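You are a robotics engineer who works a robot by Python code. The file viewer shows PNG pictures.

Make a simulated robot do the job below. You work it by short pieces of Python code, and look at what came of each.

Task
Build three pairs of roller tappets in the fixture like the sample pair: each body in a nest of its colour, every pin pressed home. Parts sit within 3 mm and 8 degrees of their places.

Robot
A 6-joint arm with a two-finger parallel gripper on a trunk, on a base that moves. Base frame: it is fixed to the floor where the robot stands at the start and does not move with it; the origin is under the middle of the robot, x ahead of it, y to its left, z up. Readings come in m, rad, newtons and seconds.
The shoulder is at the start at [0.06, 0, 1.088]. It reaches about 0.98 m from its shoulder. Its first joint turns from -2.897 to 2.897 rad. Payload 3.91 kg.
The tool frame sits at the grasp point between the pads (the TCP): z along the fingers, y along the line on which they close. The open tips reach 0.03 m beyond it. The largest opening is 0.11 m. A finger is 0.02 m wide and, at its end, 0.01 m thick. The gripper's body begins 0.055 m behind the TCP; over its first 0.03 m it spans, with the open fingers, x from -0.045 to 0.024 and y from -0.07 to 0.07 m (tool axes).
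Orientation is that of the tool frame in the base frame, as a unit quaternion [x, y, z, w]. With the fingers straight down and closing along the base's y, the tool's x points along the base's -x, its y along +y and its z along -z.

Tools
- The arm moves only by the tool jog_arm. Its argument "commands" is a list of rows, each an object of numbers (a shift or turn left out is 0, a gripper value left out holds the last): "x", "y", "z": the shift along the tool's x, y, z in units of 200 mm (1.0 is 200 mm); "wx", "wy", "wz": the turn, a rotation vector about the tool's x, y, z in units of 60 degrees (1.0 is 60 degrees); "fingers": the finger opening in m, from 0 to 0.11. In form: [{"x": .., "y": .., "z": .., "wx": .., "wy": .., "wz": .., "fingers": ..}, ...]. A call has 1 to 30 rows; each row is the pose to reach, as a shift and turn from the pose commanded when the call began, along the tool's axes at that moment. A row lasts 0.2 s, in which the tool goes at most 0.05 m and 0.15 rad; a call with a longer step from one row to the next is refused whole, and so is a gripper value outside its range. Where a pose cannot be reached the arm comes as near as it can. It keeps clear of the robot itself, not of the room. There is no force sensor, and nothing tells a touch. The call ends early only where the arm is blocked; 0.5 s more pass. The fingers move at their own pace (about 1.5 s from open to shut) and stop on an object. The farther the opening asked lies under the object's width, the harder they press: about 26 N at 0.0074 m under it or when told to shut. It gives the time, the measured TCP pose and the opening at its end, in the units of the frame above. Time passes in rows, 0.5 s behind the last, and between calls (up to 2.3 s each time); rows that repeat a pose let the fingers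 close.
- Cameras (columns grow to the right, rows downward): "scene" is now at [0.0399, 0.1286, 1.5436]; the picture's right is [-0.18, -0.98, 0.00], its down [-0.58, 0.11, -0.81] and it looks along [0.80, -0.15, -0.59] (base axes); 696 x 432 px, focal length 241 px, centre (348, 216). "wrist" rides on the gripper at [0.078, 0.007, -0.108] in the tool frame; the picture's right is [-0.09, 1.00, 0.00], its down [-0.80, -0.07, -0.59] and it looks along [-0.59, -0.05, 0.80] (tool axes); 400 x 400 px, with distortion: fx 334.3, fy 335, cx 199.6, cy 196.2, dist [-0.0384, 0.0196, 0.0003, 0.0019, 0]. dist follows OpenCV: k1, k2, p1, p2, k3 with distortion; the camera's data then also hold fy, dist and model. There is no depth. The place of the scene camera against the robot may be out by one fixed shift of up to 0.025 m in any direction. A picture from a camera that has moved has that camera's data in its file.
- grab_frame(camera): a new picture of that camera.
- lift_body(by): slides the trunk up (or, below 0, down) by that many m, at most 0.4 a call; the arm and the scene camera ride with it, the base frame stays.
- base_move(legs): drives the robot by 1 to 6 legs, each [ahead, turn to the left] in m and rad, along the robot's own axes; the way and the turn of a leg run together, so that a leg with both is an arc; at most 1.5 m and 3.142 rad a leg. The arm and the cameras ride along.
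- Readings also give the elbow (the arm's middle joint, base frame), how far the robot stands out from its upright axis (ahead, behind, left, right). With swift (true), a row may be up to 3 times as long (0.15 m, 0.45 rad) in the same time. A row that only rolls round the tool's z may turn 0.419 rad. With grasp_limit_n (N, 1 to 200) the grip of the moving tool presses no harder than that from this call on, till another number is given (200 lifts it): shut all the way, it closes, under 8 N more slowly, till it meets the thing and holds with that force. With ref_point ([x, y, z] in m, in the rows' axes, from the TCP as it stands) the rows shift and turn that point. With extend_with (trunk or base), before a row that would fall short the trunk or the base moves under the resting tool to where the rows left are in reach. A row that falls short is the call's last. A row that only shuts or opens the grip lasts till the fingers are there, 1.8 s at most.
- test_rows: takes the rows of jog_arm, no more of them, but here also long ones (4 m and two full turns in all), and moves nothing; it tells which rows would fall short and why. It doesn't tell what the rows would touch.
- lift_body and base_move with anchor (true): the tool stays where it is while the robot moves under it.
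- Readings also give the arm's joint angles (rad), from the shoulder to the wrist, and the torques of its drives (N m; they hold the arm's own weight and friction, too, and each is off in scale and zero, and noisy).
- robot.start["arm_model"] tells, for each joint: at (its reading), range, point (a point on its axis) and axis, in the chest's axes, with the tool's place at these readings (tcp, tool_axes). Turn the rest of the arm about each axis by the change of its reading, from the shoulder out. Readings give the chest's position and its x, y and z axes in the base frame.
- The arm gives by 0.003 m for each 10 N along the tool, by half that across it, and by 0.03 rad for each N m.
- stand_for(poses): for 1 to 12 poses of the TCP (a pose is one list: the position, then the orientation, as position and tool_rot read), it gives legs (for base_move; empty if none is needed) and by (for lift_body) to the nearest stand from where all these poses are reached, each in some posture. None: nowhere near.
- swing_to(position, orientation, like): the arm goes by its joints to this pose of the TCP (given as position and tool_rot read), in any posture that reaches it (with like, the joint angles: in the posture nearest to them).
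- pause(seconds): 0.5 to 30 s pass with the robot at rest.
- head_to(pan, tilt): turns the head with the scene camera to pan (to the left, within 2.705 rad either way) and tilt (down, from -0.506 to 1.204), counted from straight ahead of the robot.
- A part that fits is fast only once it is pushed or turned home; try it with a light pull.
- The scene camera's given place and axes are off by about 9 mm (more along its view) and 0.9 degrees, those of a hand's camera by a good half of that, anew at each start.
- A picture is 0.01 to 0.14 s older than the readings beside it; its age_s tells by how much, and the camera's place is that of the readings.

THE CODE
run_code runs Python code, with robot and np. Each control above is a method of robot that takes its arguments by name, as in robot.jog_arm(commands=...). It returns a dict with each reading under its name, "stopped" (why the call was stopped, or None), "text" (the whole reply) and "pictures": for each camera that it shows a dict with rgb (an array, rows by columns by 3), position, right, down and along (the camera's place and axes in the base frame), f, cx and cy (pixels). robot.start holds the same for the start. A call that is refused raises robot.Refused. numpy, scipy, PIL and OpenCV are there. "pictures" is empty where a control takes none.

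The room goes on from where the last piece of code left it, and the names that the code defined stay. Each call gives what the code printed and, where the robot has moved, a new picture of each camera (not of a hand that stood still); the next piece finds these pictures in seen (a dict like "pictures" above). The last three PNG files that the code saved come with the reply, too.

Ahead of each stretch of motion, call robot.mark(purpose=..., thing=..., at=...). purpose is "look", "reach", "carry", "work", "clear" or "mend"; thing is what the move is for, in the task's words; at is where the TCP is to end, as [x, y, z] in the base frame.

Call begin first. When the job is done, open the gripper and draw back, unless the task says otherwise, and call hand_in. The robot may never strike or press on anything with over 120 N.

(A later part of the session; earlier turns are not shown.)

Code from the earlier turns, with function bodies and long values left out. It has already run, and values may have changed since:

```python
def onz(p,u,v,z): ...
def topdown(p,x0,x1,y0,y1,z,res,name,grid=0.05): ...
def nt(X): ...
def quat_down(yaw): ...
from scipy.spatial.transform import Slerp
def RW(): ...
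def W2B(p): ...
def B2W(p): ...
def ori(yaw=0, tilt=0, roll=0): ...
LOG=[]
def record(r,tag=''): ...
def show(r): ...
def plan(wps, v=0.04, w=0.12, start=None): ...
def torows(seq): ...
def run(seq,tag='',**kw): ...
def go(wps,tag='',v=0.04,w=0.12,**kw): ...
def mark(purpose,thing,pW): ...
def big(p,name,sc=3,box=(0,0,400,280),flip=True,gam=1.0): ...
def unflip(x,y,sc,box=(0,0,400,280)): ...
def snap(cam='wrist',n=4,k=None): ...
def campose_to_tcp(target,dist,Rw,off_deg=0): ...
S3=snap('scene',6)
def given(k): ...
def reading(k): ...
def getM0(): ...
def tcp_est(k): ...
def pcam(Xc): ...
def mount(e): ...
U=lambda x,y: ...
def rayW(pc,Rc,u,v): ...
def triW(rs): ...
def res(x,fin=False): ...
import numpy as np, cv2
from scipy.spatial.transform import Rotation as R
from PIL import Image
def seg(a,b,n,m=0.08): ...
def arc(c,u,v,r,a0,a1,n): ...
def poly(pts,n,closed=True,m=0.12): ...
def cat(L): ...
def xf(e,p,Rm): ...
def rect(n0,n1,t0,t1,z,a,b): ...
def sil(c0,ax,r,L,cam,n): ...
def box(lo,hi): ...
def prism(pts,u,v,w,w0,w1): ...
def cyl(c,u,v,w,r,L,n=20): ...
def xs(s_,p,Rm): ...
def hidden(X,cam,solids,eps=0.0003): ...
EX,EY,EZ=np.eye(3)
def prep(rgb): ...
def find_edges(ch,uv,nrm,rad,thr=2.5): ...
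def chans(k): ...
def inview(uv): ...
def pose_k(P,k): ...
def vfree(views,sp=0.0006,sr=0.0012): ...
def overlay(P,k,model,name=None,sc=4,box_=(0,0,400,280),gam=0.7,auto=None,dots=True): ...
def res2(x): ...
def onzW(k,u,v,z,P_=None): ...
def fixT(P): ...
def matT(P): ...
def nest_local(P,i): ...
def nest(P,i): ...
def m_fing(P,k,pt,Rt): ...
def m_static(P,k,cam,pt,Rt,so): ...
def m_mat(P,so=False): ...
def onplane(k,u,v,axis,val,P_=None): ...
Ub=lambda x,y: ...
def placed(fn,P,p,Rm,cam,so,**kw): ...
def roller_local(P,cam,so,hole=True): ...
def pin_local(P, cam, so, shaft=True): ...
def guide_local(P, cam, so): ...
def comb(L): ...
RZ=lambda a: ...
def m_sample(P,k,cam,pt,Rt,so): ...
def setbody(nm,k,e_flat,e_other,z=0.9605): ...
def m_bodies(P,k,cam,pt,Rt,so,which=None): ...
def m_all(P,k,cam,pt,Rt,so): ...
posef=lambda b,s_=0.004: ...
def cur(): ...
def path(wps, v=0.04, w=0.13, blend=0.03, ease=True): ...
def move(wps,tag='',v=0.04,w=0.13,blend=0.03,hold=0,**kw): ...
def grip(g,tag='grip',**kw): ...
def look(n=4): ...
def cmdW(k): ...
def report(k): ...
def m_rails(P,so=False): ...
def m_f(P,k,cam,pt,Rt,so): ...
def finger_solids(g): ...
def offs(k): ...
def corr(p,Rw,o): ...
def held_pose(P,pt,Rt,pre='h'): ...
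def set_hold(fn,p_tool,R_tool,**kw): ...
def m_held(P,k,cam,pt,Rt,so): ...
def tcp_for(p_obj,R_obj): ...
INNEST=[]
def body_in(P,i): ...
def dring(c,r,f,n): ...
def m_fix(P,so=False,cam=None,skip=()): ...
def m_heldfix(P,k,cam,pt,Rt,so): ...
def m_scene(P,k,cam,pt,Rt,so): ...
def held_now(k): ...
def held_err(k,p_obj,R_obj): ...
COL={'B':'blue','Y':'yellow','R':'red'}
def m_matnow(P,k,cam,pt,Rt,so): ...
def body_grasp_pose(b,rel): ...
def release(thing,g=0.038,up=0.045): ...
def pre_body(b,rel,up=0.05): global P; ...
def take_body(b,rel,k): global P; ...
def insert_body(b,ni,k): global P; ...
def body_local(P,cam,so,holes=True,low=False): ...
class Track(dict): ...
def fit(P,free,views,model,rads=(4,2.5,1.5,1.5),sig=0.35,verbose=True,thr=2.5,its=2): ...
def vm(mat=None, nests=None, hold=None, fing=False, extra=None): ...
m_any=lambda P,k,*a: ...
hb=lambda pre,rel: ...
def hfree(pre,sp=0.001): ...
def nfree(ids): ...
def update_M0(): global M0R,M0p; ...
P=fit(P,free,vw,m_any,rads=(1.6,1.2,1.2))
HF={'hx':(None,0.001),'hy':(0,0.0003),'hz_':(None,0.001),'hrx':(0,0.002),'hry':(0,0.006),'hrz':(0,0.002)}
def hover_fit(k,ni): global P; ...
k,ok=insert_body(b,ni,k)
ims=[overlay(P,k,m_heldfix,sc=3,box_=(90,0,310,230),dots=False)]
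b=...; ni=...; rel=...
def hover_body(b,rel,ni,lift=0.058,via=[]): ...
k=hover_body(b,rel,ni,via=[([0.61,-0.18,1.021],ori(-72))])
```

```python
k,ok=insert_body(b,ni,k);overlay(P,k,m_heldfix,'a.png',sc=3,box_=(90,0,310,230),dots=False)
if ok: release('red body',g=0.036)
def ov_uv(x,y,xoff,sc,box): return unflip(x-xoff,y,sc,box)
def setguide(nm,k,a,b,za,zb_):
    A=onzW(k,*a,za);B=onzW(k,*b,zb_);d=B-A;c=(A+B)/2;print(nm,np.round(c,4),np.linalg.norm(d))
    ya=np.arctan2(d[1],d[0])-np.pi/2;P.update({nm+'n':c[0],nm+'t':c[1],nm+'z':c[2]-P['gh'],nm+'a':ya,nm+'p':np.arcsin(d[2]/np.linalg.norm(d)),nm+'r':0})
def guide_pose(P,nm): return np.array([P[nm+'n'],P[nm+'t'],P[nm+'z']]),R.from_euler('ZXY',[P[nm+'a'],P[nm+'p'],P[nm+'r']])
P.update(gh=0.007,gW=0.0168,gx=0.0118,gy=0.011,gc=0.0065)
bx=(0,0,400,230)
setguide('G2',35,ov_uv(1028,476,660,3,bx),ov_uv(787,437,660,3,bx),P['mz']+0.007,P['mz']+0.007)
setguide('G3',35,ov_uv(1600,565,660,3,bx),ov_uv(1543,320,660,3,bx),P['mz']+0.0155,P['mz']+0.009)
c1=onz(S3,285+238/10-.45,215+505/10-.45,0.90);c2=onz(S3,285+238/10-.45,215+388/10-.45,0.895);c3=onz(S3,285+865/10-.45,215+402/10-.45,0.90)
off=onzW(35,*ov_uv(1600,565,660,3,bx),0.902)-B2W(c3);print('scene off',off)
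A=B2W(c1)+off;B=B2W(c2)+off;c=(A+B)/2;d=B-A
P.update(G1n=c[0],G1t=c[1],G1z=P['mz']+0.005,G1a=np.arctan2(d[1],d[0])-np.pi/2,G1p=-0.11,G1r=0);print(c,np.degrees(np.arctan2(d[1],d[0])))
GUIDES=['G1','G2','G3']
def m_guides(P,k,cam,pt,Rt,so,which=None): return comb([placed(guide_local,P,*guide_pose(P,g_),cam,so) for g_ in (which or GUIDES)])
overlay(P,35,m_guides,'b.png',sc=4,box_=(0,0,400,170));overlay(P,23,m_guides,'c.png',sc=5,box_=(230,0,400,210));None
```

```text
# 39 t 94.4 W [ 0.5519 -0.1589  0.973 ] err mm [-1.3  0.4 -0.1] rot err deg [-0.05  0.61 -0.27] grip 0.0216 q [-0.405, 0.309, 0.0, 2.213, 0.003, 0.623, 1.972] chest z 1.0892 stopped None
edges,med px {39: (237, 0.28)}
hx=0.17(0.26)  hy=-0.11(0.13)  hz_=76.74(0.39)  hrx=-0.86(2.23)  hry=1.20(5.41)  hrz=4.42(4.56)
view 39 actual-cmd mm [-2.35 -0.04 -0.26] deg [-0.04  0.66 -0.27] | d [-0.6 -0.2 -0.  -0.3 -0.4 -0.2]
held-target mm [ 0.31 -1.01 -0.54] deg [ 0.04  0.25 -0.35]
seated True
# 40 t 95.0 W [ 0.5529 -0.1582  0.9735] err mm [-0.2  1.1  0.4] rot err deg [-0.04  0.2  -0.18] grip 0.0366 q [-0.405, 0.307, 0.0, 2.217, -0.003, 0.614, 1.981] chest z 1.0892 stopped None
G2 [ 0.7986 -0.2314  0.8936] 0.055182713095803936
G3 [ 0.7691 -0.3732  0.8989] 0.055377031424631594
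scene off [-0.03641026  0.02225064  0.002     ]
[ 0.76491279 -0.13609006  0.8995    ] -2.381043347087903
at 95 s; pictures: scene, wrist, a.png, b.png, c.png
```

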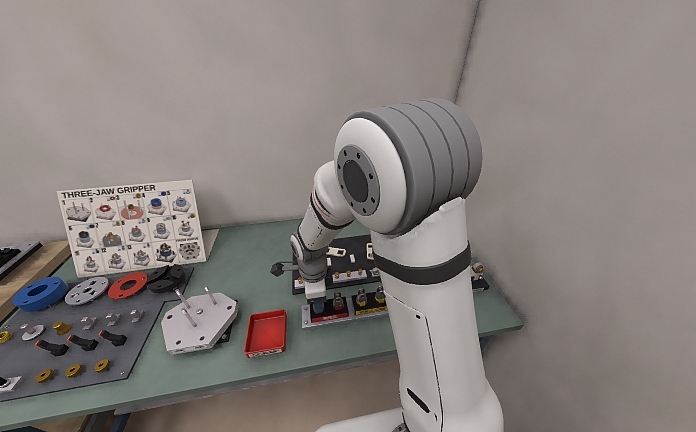

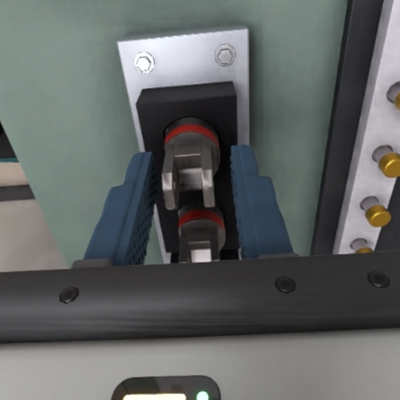

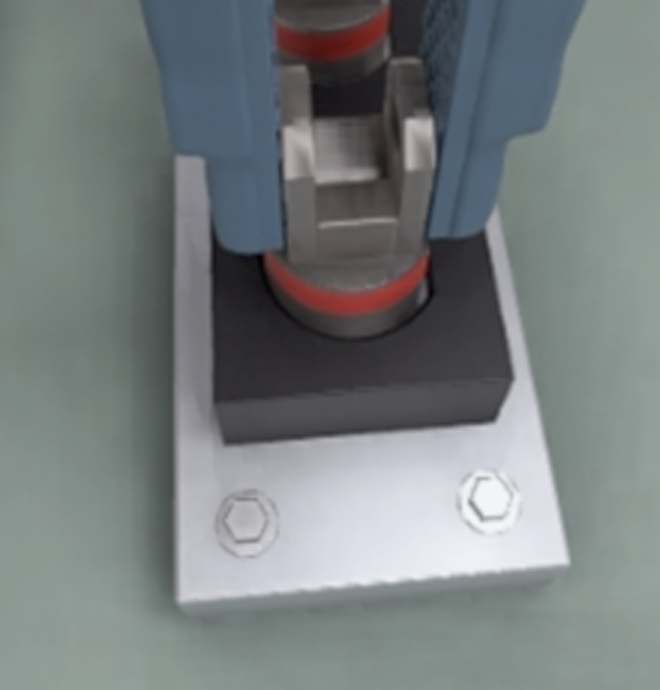

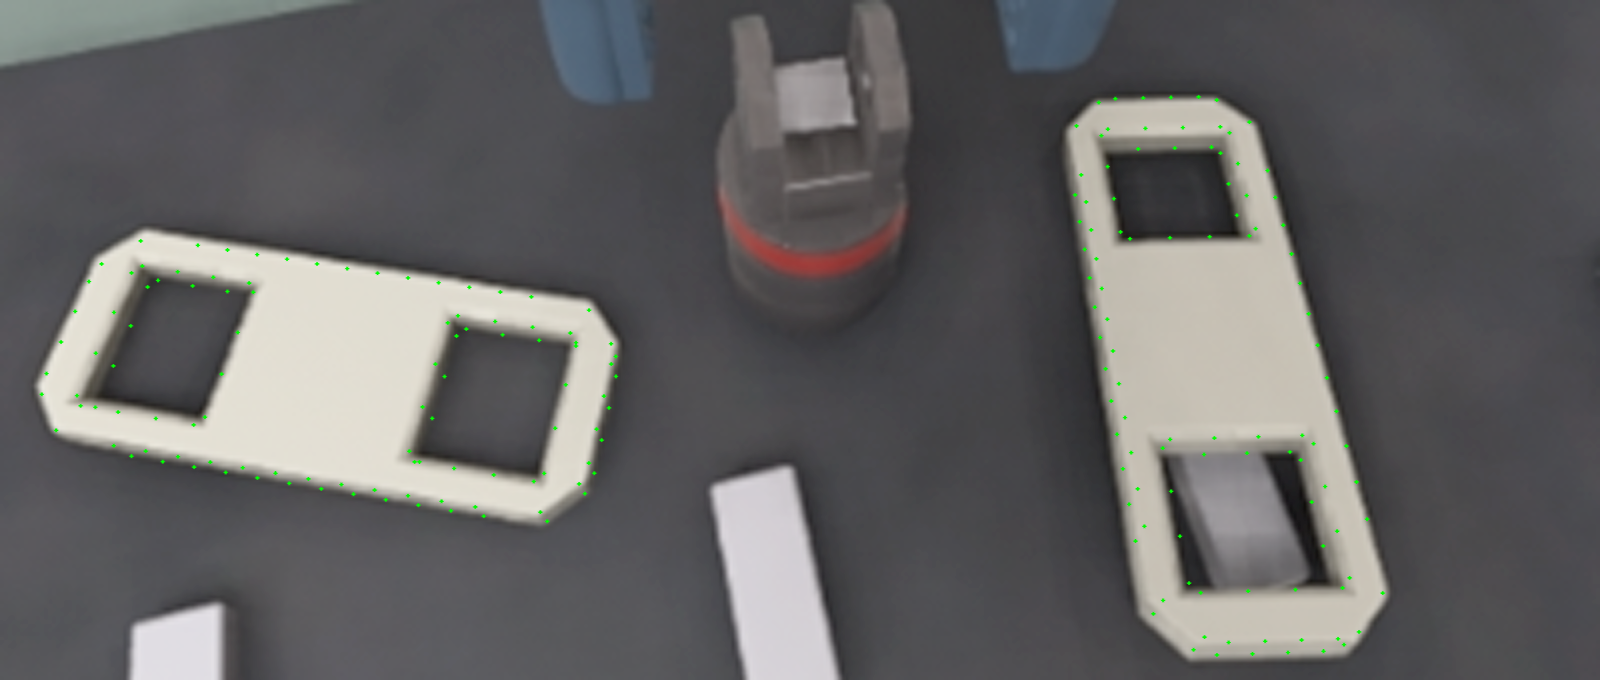

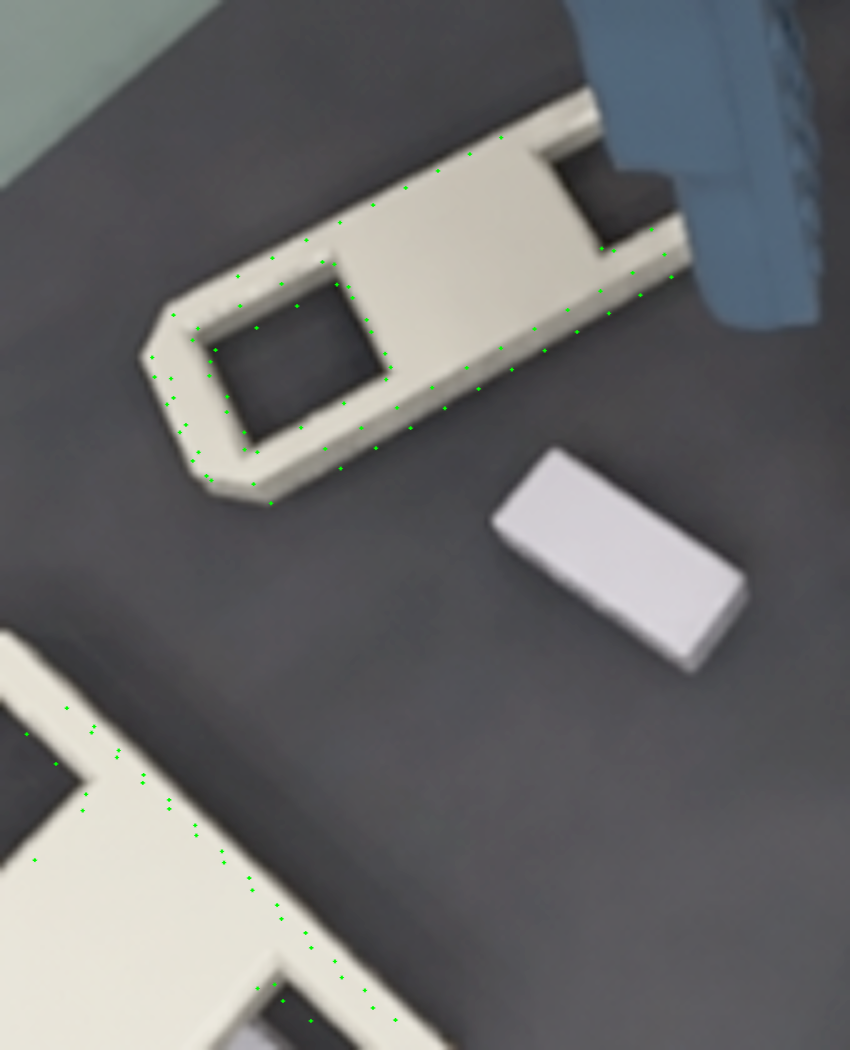

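```python
P.update(gz0=0.002,gh=0.006,gW=0.0175)
def guide_local(P,cam,so):   # origin at the underside's centre, long side along y
    l,w,c,h,gx,gy,sp=P['gL'],P['gW'],P['gc'],P['gh'],P['gx'],P['gy'],P['gsp']
    o=[(w,l-c),(w-c,l),(-w+c,l),(-w,l-c),(-w,-l+c),(-w+c,-l),(w-c,-l),(w,-l+c)];ns=[3,5,3,14,3,5,3,14]
    L=[poly([(x,y,z) for x,y in o],ns) for z in(0,h)]
    for sy in(1,-1):
        for z in(P['gz0'],h): L.append(rect(-gx,gx,sy*sp-gy,sy*sp+gy,z,5,5))
    S=[]
    if so:
        z0=P['gz0'];S=[box((-w,-sp+gy,z0),(w,sp-gy,h)),prism([(w,l-c),(w-c,l),(-w+c,l),(-w,l-c),(-w,sp+gy),(w,sp+gy)] if l-c>sp+gy+1e-4 else [(w-c,l),(-w+c,l),(-w,sp+gy),(w,sp+gy)],EX,EY,EZ,0,h)]
        S.append(xs(S[1],np.zeros(3),RZ(np.pi)))
        for sg in(1,-1): S.append(box((min(sg*gx,sg*w),-l+c,0),(max(sg*gx,sg*w),l-c,h)))
    return cat(L),S
P['gsp']=0.028;P['G1t']-=0.003
gfree=lambda g_,s_=0.003,a_=0.1:{g_+'n':(None,s_),g_+'t':(None,s_),g_+'z':(None,s_),g_+'a':(None,a_),g_+'p':(None,a_/2),g_+'r':(None,a_/2)}
free={**gfree('G1'),**gfree('G2'),**gfree('G3')};free['G2z']=(P['mz'],0.0007);free['G2p']=(0,0.001);free['G2r']=(0,0.001)
gv=[1,4,23,29,35]
P=fit(P,free,gv,m_guides,rads=(4,2.5))
for n in('gL','gW','gc','gh','gx','gy','gz0','gsp'): free[n]=(None,0.001)
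P=fit(P,free,gv,m_guides,rads=(2,1.5,1.2))
overlay(P,35,m_guides,'b.png',sc=4,box_=(0,0,400,170));overlay(P,23,m_guides,'c.png',sc=5,box_=(230,0,400,210));None
```

```text
edges,med px {1: (262, 0.3), 4: (109, 0.48), 23: (192, 0.4), 29: (56, 0.74), 35: (264, 0.59)}
G1n=765.22(1.08)  G1t=-136.66(0.19)  G1z=892.76(2.42)  G1a=-1607.91(4.62)  G1p=-79.80(41.30)  G1r=71.65(17.79)  G2n=798.91(0.09)  G2t=-231.39(0.06)  G2z=888.13(0.16)  G2a=-381.23(2.06)  G2p=0.34(0.97)  G2r=0.22(0.99)  G3n=768.28(0.05)  G3t=-371.44(0.05)  G3z=895.40(0.10)  G3a=-1797.38(1.70)  G3p=-140.55(2.49)  G3r=-8.69(6.12)
edges,med px {1: (280, 0.22), 4: (112, 0.19), 23: (206, 0.21), 29: (59, 0.17), 35: (283, 0.2)}
G1n=765.44(1.09)  G1t=-137.25(0.19)  G1z=893.62(2.41)  G1a=-1608.24(5.07)  G1p=-67.06(46.75)  G1r=78.92(16.77)  G2n=799.09(0.07)  G2t=-231.56(0.05)  G2z=887.53(0.18)  G2a=-382.81(1.61)  G2p=0.16(0.97)  G2r=-0.04(0.99)  G3n=768.25(0.05)  G3t=-371.67(0.04)  G3z=895.13(0.15)  G3a=-1799.25(1.27)  G3p=-155.22(2.40)  G3r=-30.30(5.49)  gL=46.10(0.07)  gW=17.16(0.04)  gc=6.15(0.11)  gh=6.12(0.15)  gx=11.40(0.04)  gy=10.66(0.04)  gz0=5.44(0.16)  gsp=27.91(0.04)
at 95 s; pictures: b.png, c.png
```

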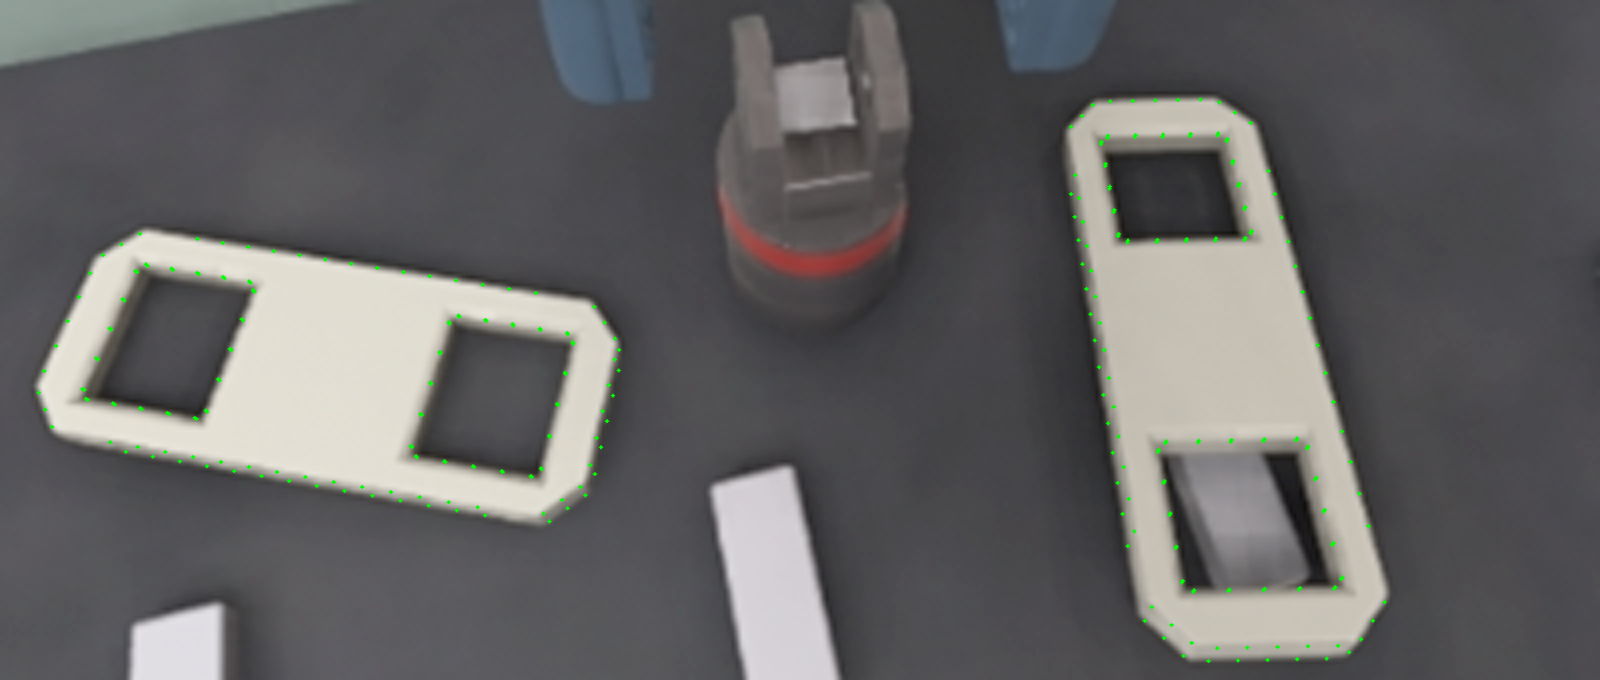

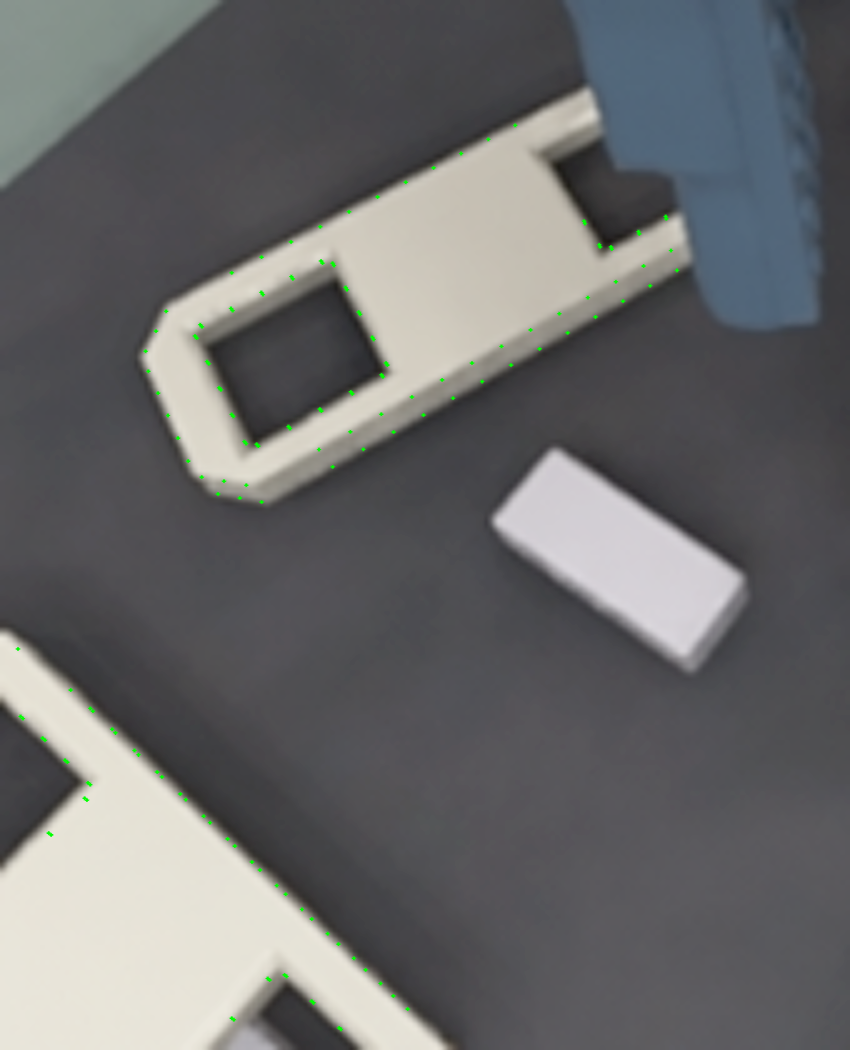

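```python
P.update(gz0=0.002,gz1=0.0042,gx=0.0113,gy=0.0105)
def guide_local(P,cam,so):   # origin at the underside's centre, long side along y
    l,w,c,h,gx,gy,sp=P['gL'],P['gW'],P['gc'],P['gh'],P['gx'],P['gy'],P['gsp']
    o=[(w,l-c),(w-c,l),(-w+c,l),(-w,l-c),(-w,-l+c),(-w+c,-l),(w-c,-l),(w,-l+c)];ns=[3,5,3,14,3,5,3,14]
    L=[poly([(x,y,z) for x,y in o],ns) for z in(0,h)]
    for sy in(1,-1):
        for a,b_,nrm in(((-gx,sy*sp-gy),(gx,sy*sp-gy),(0,1)),((-gx,sy*sp+gy),(gx,sy*sp+gy),(0,-1)),((-gx,sy*sp-gy),(-gx,sy*sp+gy),(1,0)),((gx,sy*sp-gy),(gx,sy*sp+gy),(-1,0))):
            z=P['gz0'] if (cam[:2]-np.array(a))@np.array(nrm)>0 else P['gz1']
            L.append(seg((*a,z),(*b_,z),6,0.18))
    S=[]
    if so:
        S=[box((-w,-sp+gy+.002,0),(w,sp-gy-.002,h)),prism([(w-c,l),(-w+c,l),(-w,l-c),(w,l-c)],EX,EY,EZ,0,h)]
        S.append(xs(S[1],np.zeros(3),RZ(np.pi)))
        for sg in(1,-1): S.append(box((min(sg*(gx+.002),sg*w),-l+c,0),(max(sg*(gx+.002),sg*w),l-c,h)))
    return cat(L),S
for n in('gL','gW','gc','gh','gx','gy','gz0','gz1','gsp'): free[n]=(None,0.001)
P=fit(P,free,gv,m_guides,rads=(2.5,1.5,1.2))
overlay(P,35,m_guides,'b.png',sc=4,box_=(0,0,400,170))
free2={'Sn':(None,.002),'St':(None,.002),'Syaw':(0,0.01),'sz':(None,0.002),**{n:(None,0.0006) for n in ['rr','rw','phr','phl']}}
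P=fit(P,free2,[3],m_sample,rads=(3,2,1.2));overlay(P,3,m_sample,'a.png',auto=1100);None
```

```text
edges,med px {1: (213, 0.22), 4: (90, 0.11), 23: (176, 0.09), 29: (47, 0.16), 35: (214, 0.11)}
G1n=765.11(1.02)  G1t=-137.50(0.16)  G1z=896.52(2.12)  G1a=-1612.60(4.08)  G1p=-27.72(34.81)  G1r=80.43(15.90)  G2n=799.19(0.08)  G2t=-231.48(0.06)  G2z=887.30(0.18)  G2a=-383.09(1.72)  G2p=0.12(0.98)  G2r=-0.13(0.99)  G3n=768.32(0.05)  G3t=-371.68(0.04)  G3z=894.90(0.15)  G3a=-1799.30(1.43)  G3p=-157.65(2.46)  G3r=-31.53(5.04)  gL=46.02(0.07)  gW=17.13(0.04)  gc=6.05(0.10)  gh=6.63(0.15)  gx=11.45(0.06)  gy=10.80(0.07)  gz0=0.83(0.21)  gsp=27.96(0.05)  gz1=5.82(0.21)
edges,med px {3: (307, 0.34)}
Sn=580.14(0.17)  St=-636.47(0.16)  Syaw=-1.03(1.58)  sz=897.21(0.24)  rr=12.00(0.10)  rw=6.14(0.10)  phr=6.69(0.08)  phl=8.19(0.13)
at 95 s; pictures: b.png, a.png
```

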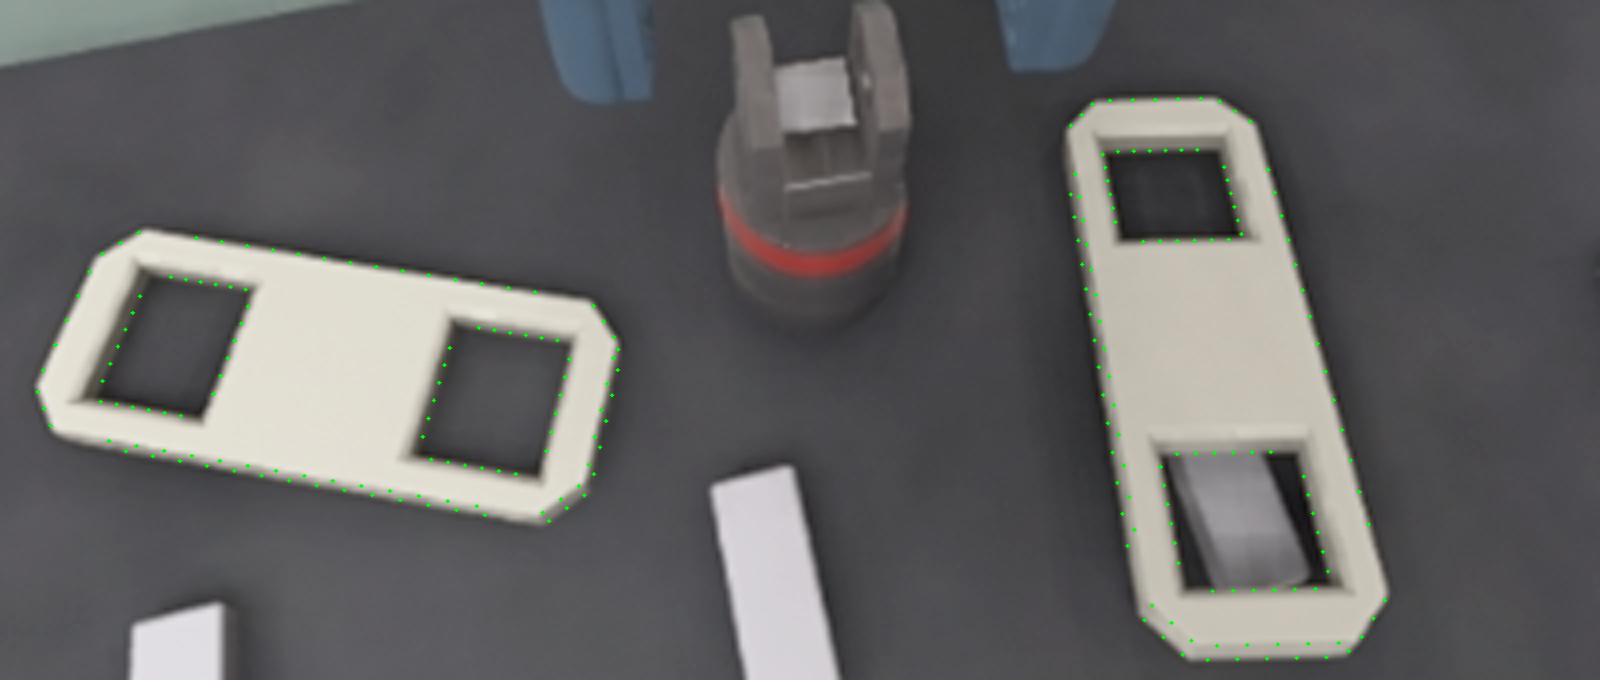

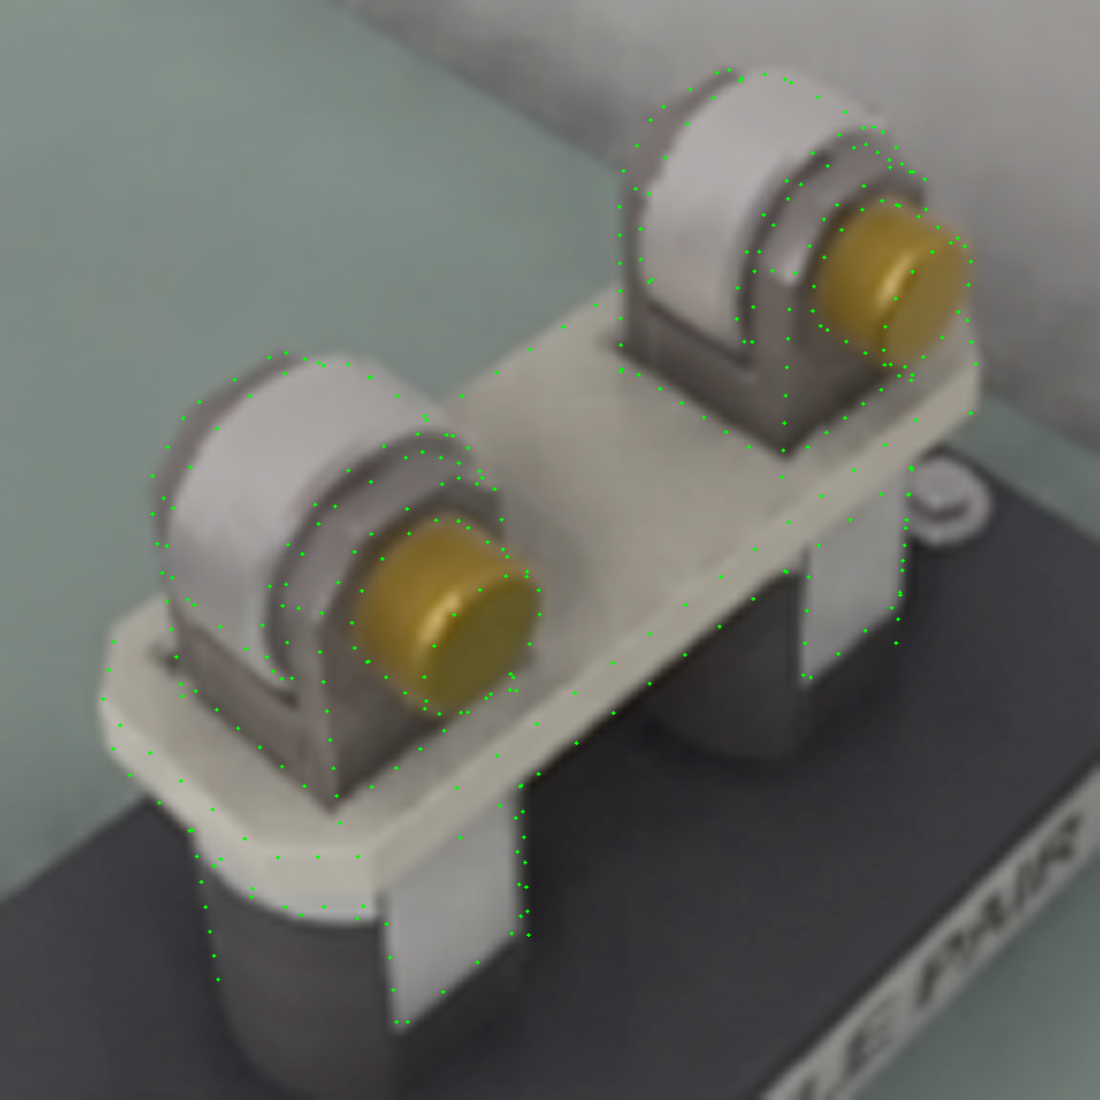

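```python
def flipguide(nm):
    p,Rm=guide_pose(P,nm);a,pp,rr_=(Rm*RZ(np.pi)).as_euler('ZXY');P[nm+'a'],P[nm+'p'],P[nm+'r']=a,pp,rr_
P['G1p']=-0.13;P['G1r']=0.0;P['G1z']=0.8945
flipguide('G1');flipguide('G3')
RHG=ori(-90).inv()
def guide_grasp(nm,depth):
    p,Rm=guide_pose(P,nm);Rm=R.from_euler('ZXY',[P[nm+'a'],P[nm+'p'],0]);Rt=Rm*RHG.inv()
    return p-Rt.apply([P['fxo'],0,0.03-depth]),Rt
def m_matg(P,k,cam,pt,Rt,so): return comb([m_mat(P,so),m_guides(P,k,cam,pt,Rt,so,GUIDES)])
def pre_guide(nm,depth,up=0.05,g=0.048):
    global P
    pg,Rg=guide_grasp(nm,depth);p0,R0_=cur();mark('reach','guide',pg);ax=Rg.apply(EZ)
    move([(p0+[0,0,up],R0_),(pg-ax*0.075,Rg,g),(pg-ax*0.035,Rg,g,0.025)],'pre '+nm,blend=0.025)
    return look()
gn='G1';k=pre_guide(gn,0.002)
overlay(P,k,m_matg,'a.png',sc=3);None
```

```text
# 41 t 98.4 W [ 0.7726 -0.1371  0.9556] err mm [-1.4  0.8 -1.3] rot err deg [ 0.07  0.31 -0.24] grip 0.0475 q [-0.281, 0.813, 0.0, 1.354, 0.051, 1.103, 0.3] chest z 1.0892 stopped None
at 98 s; pictures: scene, wrist, a.png
```

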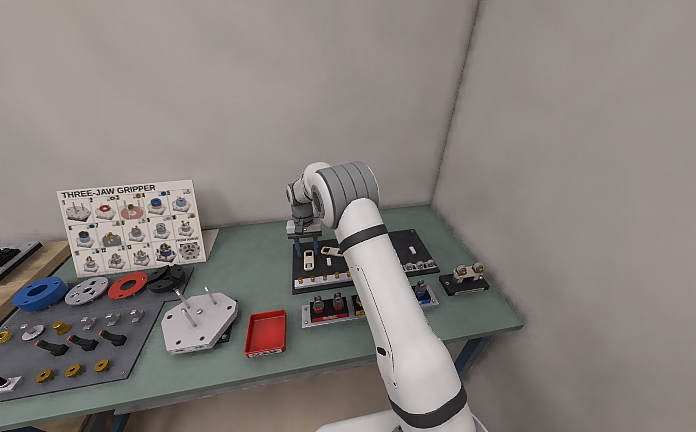

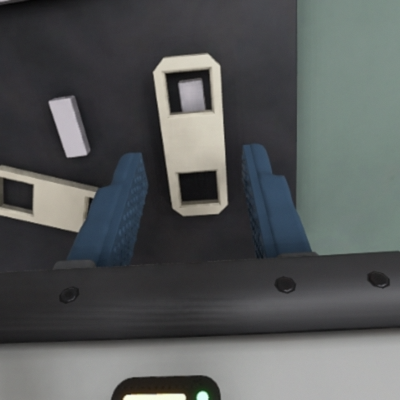

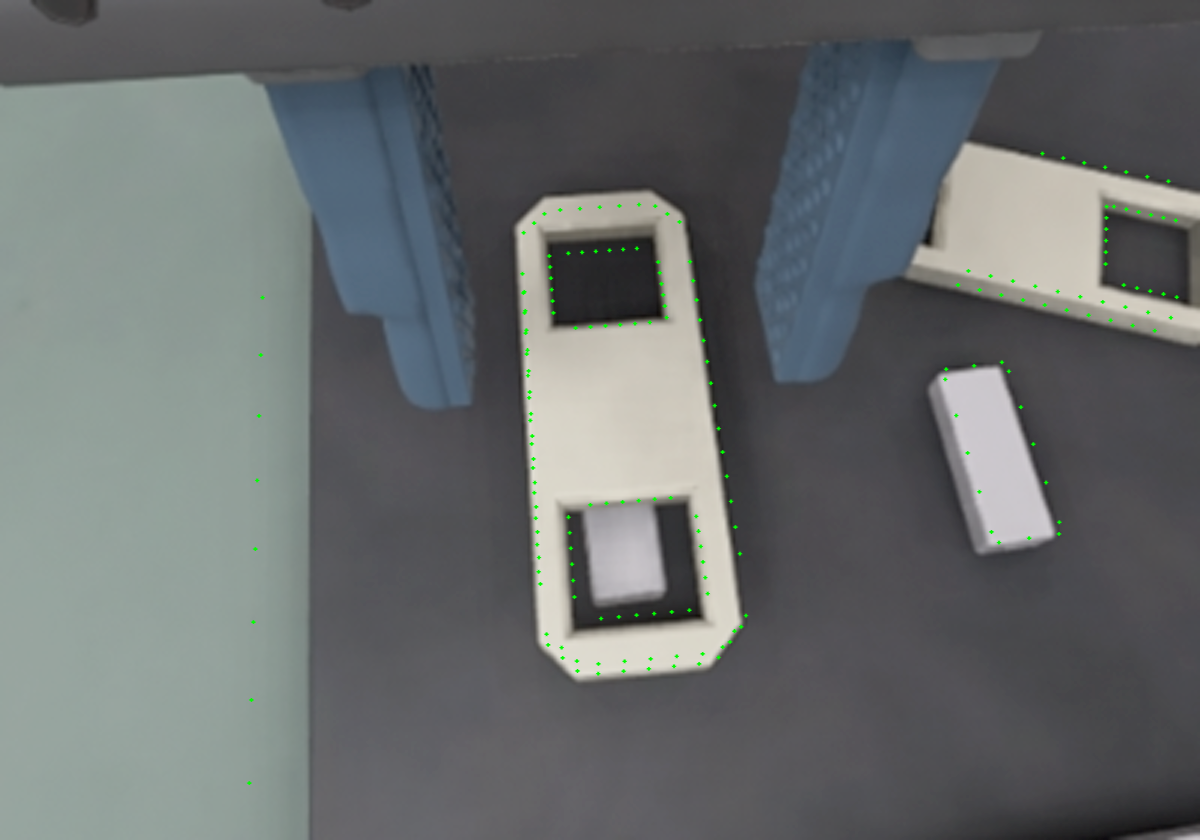

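```python
P['mw']=onzW(41,*unflip(311,500,3),P['mz'])[1]-P['mt'];print(P['mw'])
P['G1p']=0.0;P['G1z']=0.8947
P=fit(P,{**vfree([41],0.0008),'mw':(None,0.003)},[41],lambda P,k,c,pt,Rt,so:comb([m_mat(P,so),m_guides(P,k,c,pt,Rt,so,['G2'])]),rads=(4,2.5,1.5),verbose=2)
P=fit(P,gfree('G1'),[1,23,41],lambda P,k,c,pt,Rt,so:m_guides(P,k,c,pt,Rt,so,['G1']),rads=(5,3,2,1.2));report(41)
overlay(P,41,m_matg,'a.png',sc=3);None
```

```text
0.5094915902752709
edges,med px {41: (71, 0.06)}
d41_0=0.40(0.20)  d41_1=-0.81(0.24)  d41_2=0.96(0.41)  d41_3=-0.28(1.15)  d41_4=0.01(1.18)  d41_5=0.54(1.05)  mw=509.43(0.35)
edges,med px {23: (39, 0.26), 41: (119, 0.18)}
G1n=765.52(0.10)  G1t=-137.54(0.05)  G1z=895.48(0.29)  G1a=1526.80(1.50)  G1p=-0.17(6.05)  G1r=-32.35(10.22)
view 41 actual-cmd mm [-1.17  0.2  -0.56] deg [ 0.11  0.36 -0.26] | d [ 0.4 -0.8  1.  -0.3  0.   0.5]
at 98 s; pictures: a.png
```

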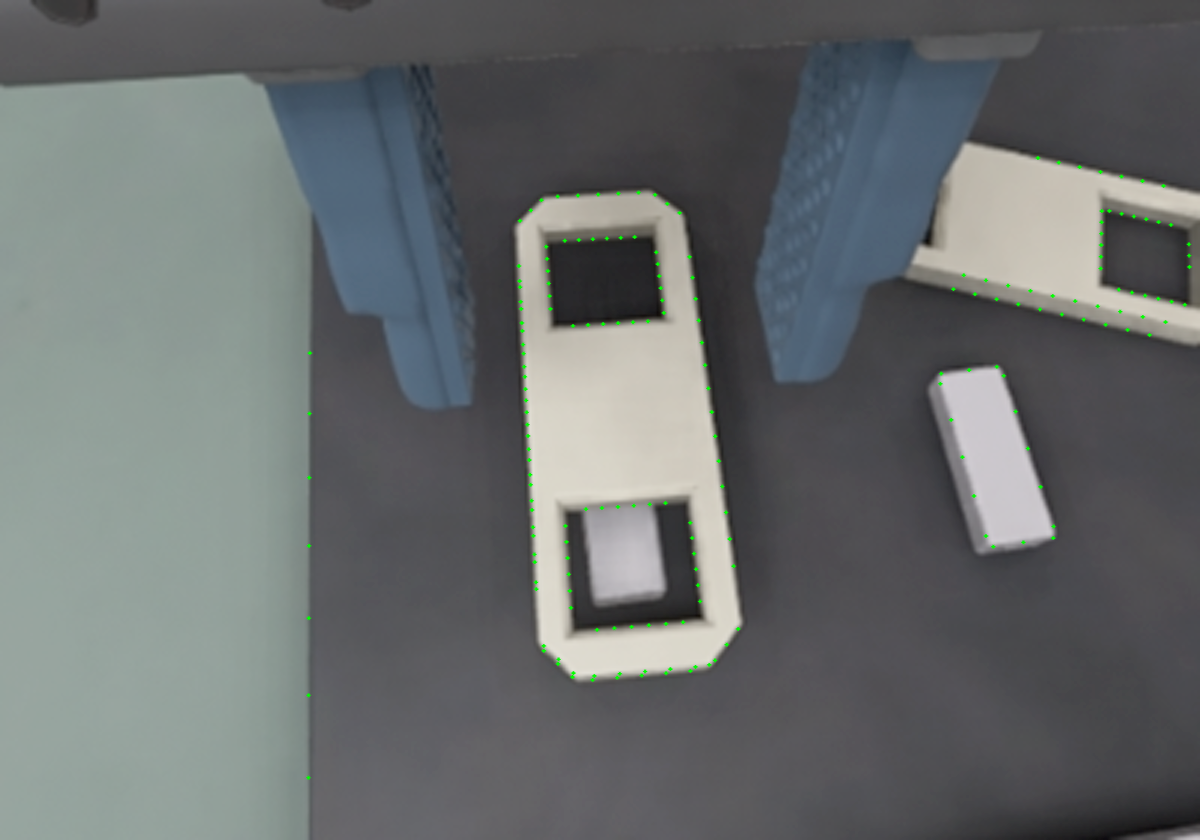

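```python
P['G1p']=0
def guide_in(P,j):
    a,_=body_in(P,2*j);b_,_=body_in(P,2*j+1);d=b_-a
    return (a+b_)/2+[0,0,P['bh']+0.0003],RZ(np.arctan2(d[1],d[0])-np.pi/2)
GIN=[]
def m_built(P,k,cam,pt,Rt,so):
    L=[m_fix(P,so,cam,INNEST)]+[placed(body_local,P,*body_in(P,i),cam,so) for i in INNEST]+[placed(guide_local,P,*guide_in(P,j),cam,so) for j in GIN]
    return comb(L)
def m_heldb(P,k,cam,pt,Rt,so): return comb([m_held(P,k,cam,pt,Rt,so),m_built(P,k,cam,pt,Rt,so)])
HG={'hx':(None,0.002),'hy':(0,0.0004),'hz_':(None,0.002),'hrx':(0,0.02),'hry':(0,0.03),'hrz':(0,0.005)}
def take_guide(nm,depth,k,g=0.045):
    global P
    pc_,Rc_=corr(*guide_grasp(nm,depth),offs(k));ax=Rc_.apply(EZ)
    move([(pc_-ax*0.014,Rc_,g),(pc_,Rc_,g,0.012)],'down '+nm,v=0.018,blend=0.01);r=grip(0.0)
    k=look();set_hold(guide_local,[P['fxo'],0,0.03-depth],RHG);P=fit(P,HG,[k],m_held,rads=(4,2,1.3));GUIDES.remove(nm);return k
def hover_guide(j):
    global P
    pe,Re=tcp_for(*guide_in(P,j));ph=pe+[0.0013,-0.0007,P['kz2']-P['bh']+0.006];mark('carry','guide',pe);p0,R0_=cur()
    move([([p0[0],p0[1],ph[2]-0.015],R0_),(ph+[0.05,0,0.022],Slerp([0,1],R.concatenate([R0_,Re]))(0.8)),(ph+[0,0,0.015],Re),(ph,Re,None,0.015)],'hover guide',blend=0.03)
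    k=look();P=fit(P,{**vfree([k],0.0008),**HG,**nfree([2*j,2*j+1])},[k],m_heldb,rads=(3,2,1.3));report(k);held_err(k,*guide_in(P,j));return k
k=take_guide('G1',0.003,41)
assert abs(LOG[k]['grip_width']-0.034)<0.002
k=hover_guide(2);overlay(P,k,m_heldb,'a.png',sc=5,box_=(90,20,310,270));None
```

```text
# 42 t 99.9 W [ 0.7665 -0.1373  0.9234] err mm [-0.9  0.4  0.4] rot err deg [0.13 0.47 0.17] grip 0.0452 q [-0.3, 0.787, 0.0, 1.506, -0.002, 0.85, 0.34] chest z 1.0892 stopped None
# 43 t 100.9 W [ 0.7661 -0.1371  0.9234] err mm [-1.3  0.7  0.4] rot err deg [0.13 0.47 0.17] grip 0.0329 q [-0.3, 0.785, 0.0, 1.506, -0.002, 0.852, 0.34] chest z 1.0892 stopped None
edges,med px {43: (123, 0.17)}
hx=0.20(0.15)  hy=-0.03(0.05)  hz_=28.14(0.27)  hrx=-10.47(8.19)  hry=-4.28(4.08)  hrz=0.25(1.49)
# 44 t 104.4 W [ 0.5509 -0.1873  1.003 ] err mm [-0.7  0.  -0.7] rot err deg [-0.04  0.1   0.05] grip 0.0329 q [-0.337, 0.23, 0.0, 2.217, 0.014, 0.705, 1.897] chest z 1.0892 stopped None
edges,med px {44: (318, 0.28)}
hx=0.19(0.15)  hy=-0.06(0.05)  hz_=28.33(0.28)  hrx=-5.95(8.65)  hry=-8.58(4.36)  hrz=-0.80(1.55)  N4n=0.47(0.14)  N4t=0.24(0.26)  N4a=27.42(14.03)  N5n=0.32(0.09)  N5t=1.52(0.12)  N5a=-3.88(9.80)
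view 44 actual-cmd mm [-0.89  1.1  -0.45] deg [0.03 0.13 0.04] | d [-0.4  0.6  0.2  0.1  0.1 -0.3]
held-target mm [-0.08 -0.46 38.73] deg [-0.21  0.39 -0.04]
at 104 s; pictures: scene, wrist, a.png
```

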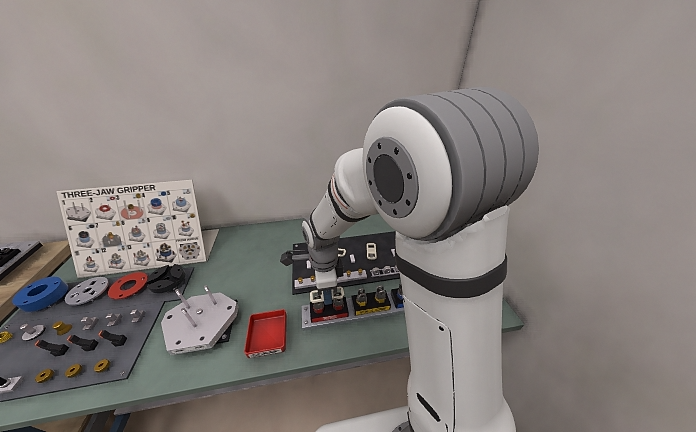

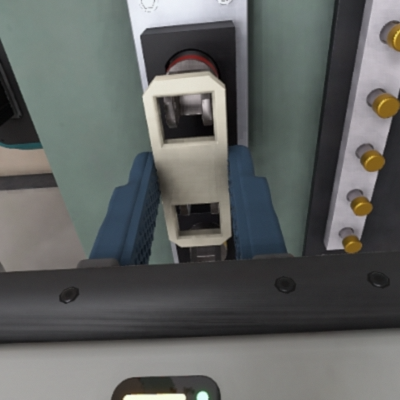

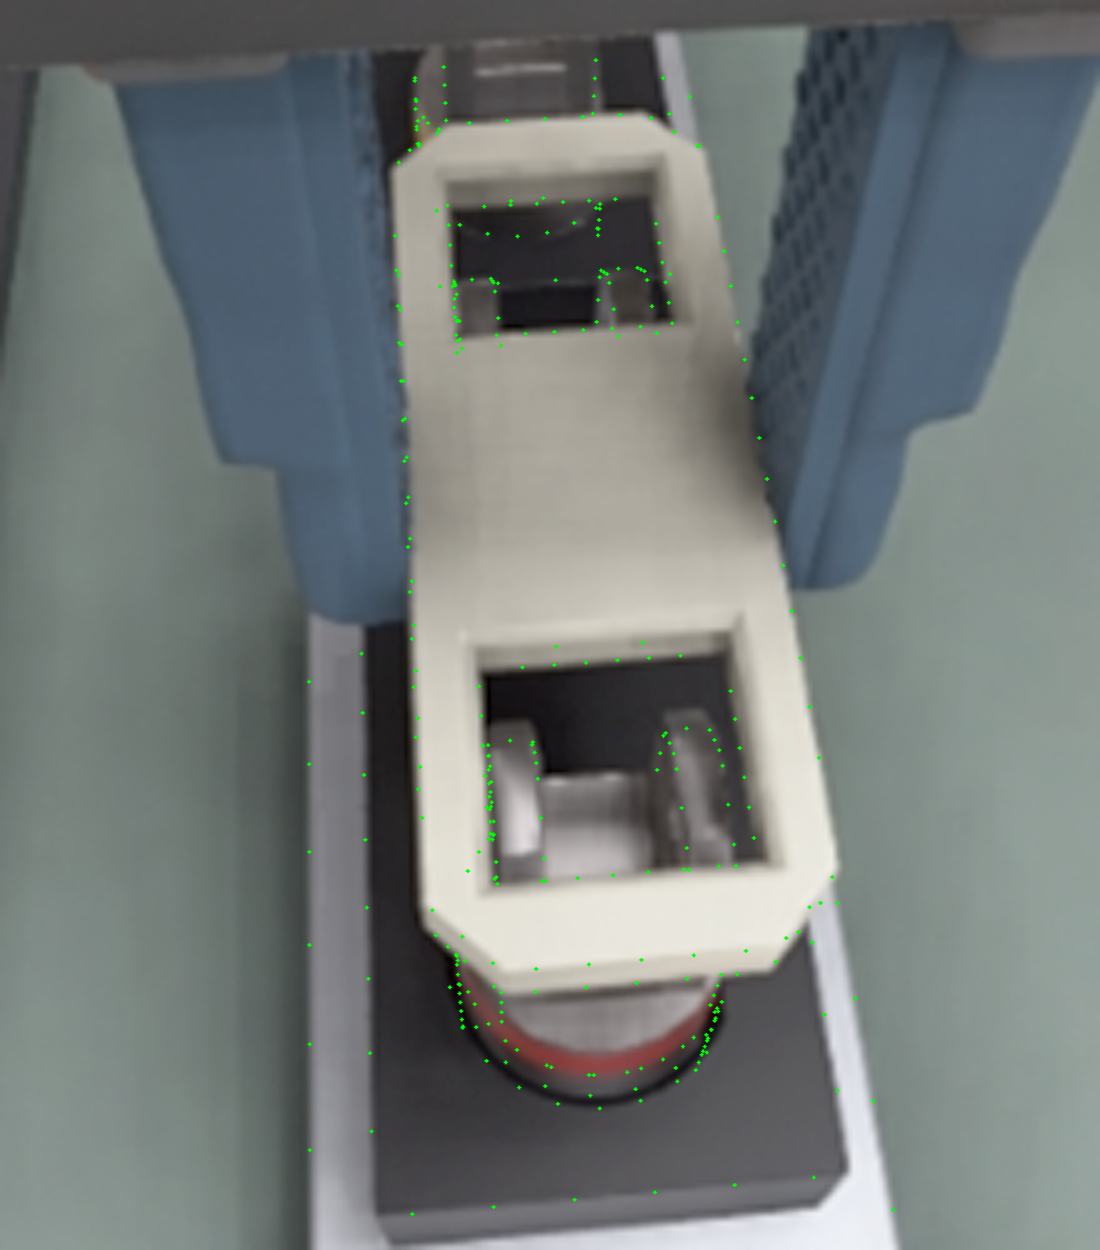

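```python
P['N5t']=-0.0006;P['N5n']=0.0003
fr={**vfree([44],0.0008),**HG,**nfree([4,5])}
P=fit(P,fr,[44],m_heldb,rads=(1.5,1.2));report(44);held_err(44,*guide_in(P,2))
overlay(P,44,m_heldb,'a.png',sc=5,box_=(120,30,270,270));None
```

```text
edges,med px {44: (324, 0.26)}
hx=0.19(0.15)  hy=-0.06(0.05)  hz_=28.34(0.28)  hrx=-5.89(8.64)  hry=-8.66(4.35)  hrz=-0.80(1.55)  N4n=0.43(0.14)  N4t=0.41(0.25)  N4a=28.03(14.02)  N5n=0.46(0.09)  N5t=-0.49(0.12)  N5a=0.00(7.77)
view 44 actual-cmd mm [-1.    1.16 -0.69] deg [0.03 0.06 0.04] | d [-0.5  0.6  0.   0.1 -1.  -0.3]
held-target mm [-0.2   0.51 38.48] deg [-0.22  0.33  0.15]
at 104 s; pictures: a.png
```

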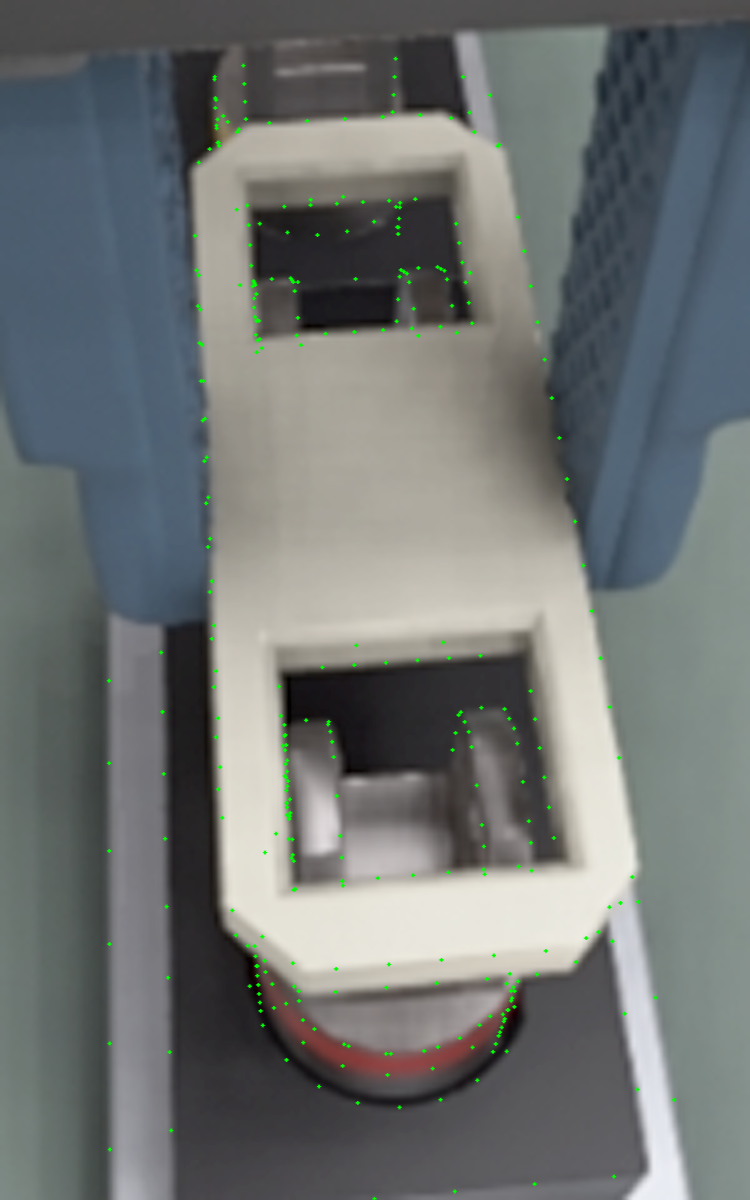

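```python
OM=(np.array([-0.0013,0.0007,0.0002]),R.from_rotvec([0,0.0025,-0.001]))
def offs_b(k,f=0.5):
    o=offs(k);return o[0]*(1-f)+OM[0]*f,R.from_rotvec(o[1].as_rotvec()*(1-f)+OM[1].as_rotvec()*f)
def insert_guide(j,k):
    global P
    pc_,Rc_=corr(*tcp_for(*guide_in(P,j)),offs_b(k))
    r=move([(pc_+[0,0,P['kz2']-P['bh']+0.002],Rc_,None,0.005),(pc_+[0,0,0.022],Rc_,None,0.005),(pc_+[0,0,0.0002],Rc_,None,0.008)],'insert guide',blend=0)
    k=look();h0=P['hz_'];P=fit(P,{**vfree([k],0.0008),**HG,**nfree([2*j,2*j+1])},[k],m_heldb,rads=(2.5,1.5,1.2));report(k);held_err(k,*guide_in(P,j))
    ok=(held_now(k)[0][2]-guide_in(P,j)[0][2]<0.0015) and abs(P['hz_']-h0)<0.0015 and not r['stopped'];print('seated',ok)
    return k,ok
k,ok=insert_guide(2,44);overlay(P,k,m_heldb,'a.png',sc=4,box_=(90,20,310,270));None
```

```text
# 45 t 106.3 W [ 0.55   -0.1871  0.9656] err mm [-1.8  0.6  0.6] rot err deg [ 0.08  0.16 -0.02] grip 0.0329 q [-0.337, 0.304, 0.0, 2.251, 0.019, 0.59, 1.894] chest z 1.0892 stopped None
edges,med px {45: (282, 0.33)}
hx=0.07(0.17)  hy=-0.16(0.06)  hz_=28.81(0.32)  hrx=-9.96(10.71)  hry=-21.09(5.90)  hrz=-4.13(1.88)  N4n=0.68(0.11)  N4t=0.25(0.25)  N4a=10.11(6.73)  N5n=0.44(0.09)  N5t=-0.16(0.14)  N5a=-3.80(4.79)
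view 45 actual-cmd mm [-1.67  1.1   1.15] deg [0.02 0.17 0.01] | d [ 0.2  0.3  0.3 -0.2  0.1  0.4]
held-target mm [-0.77 -0.03  1.12] deg [-0.71 -0.17 -0.08]
seated True
at 106 s; pictures: scene, wrist, a.png
```

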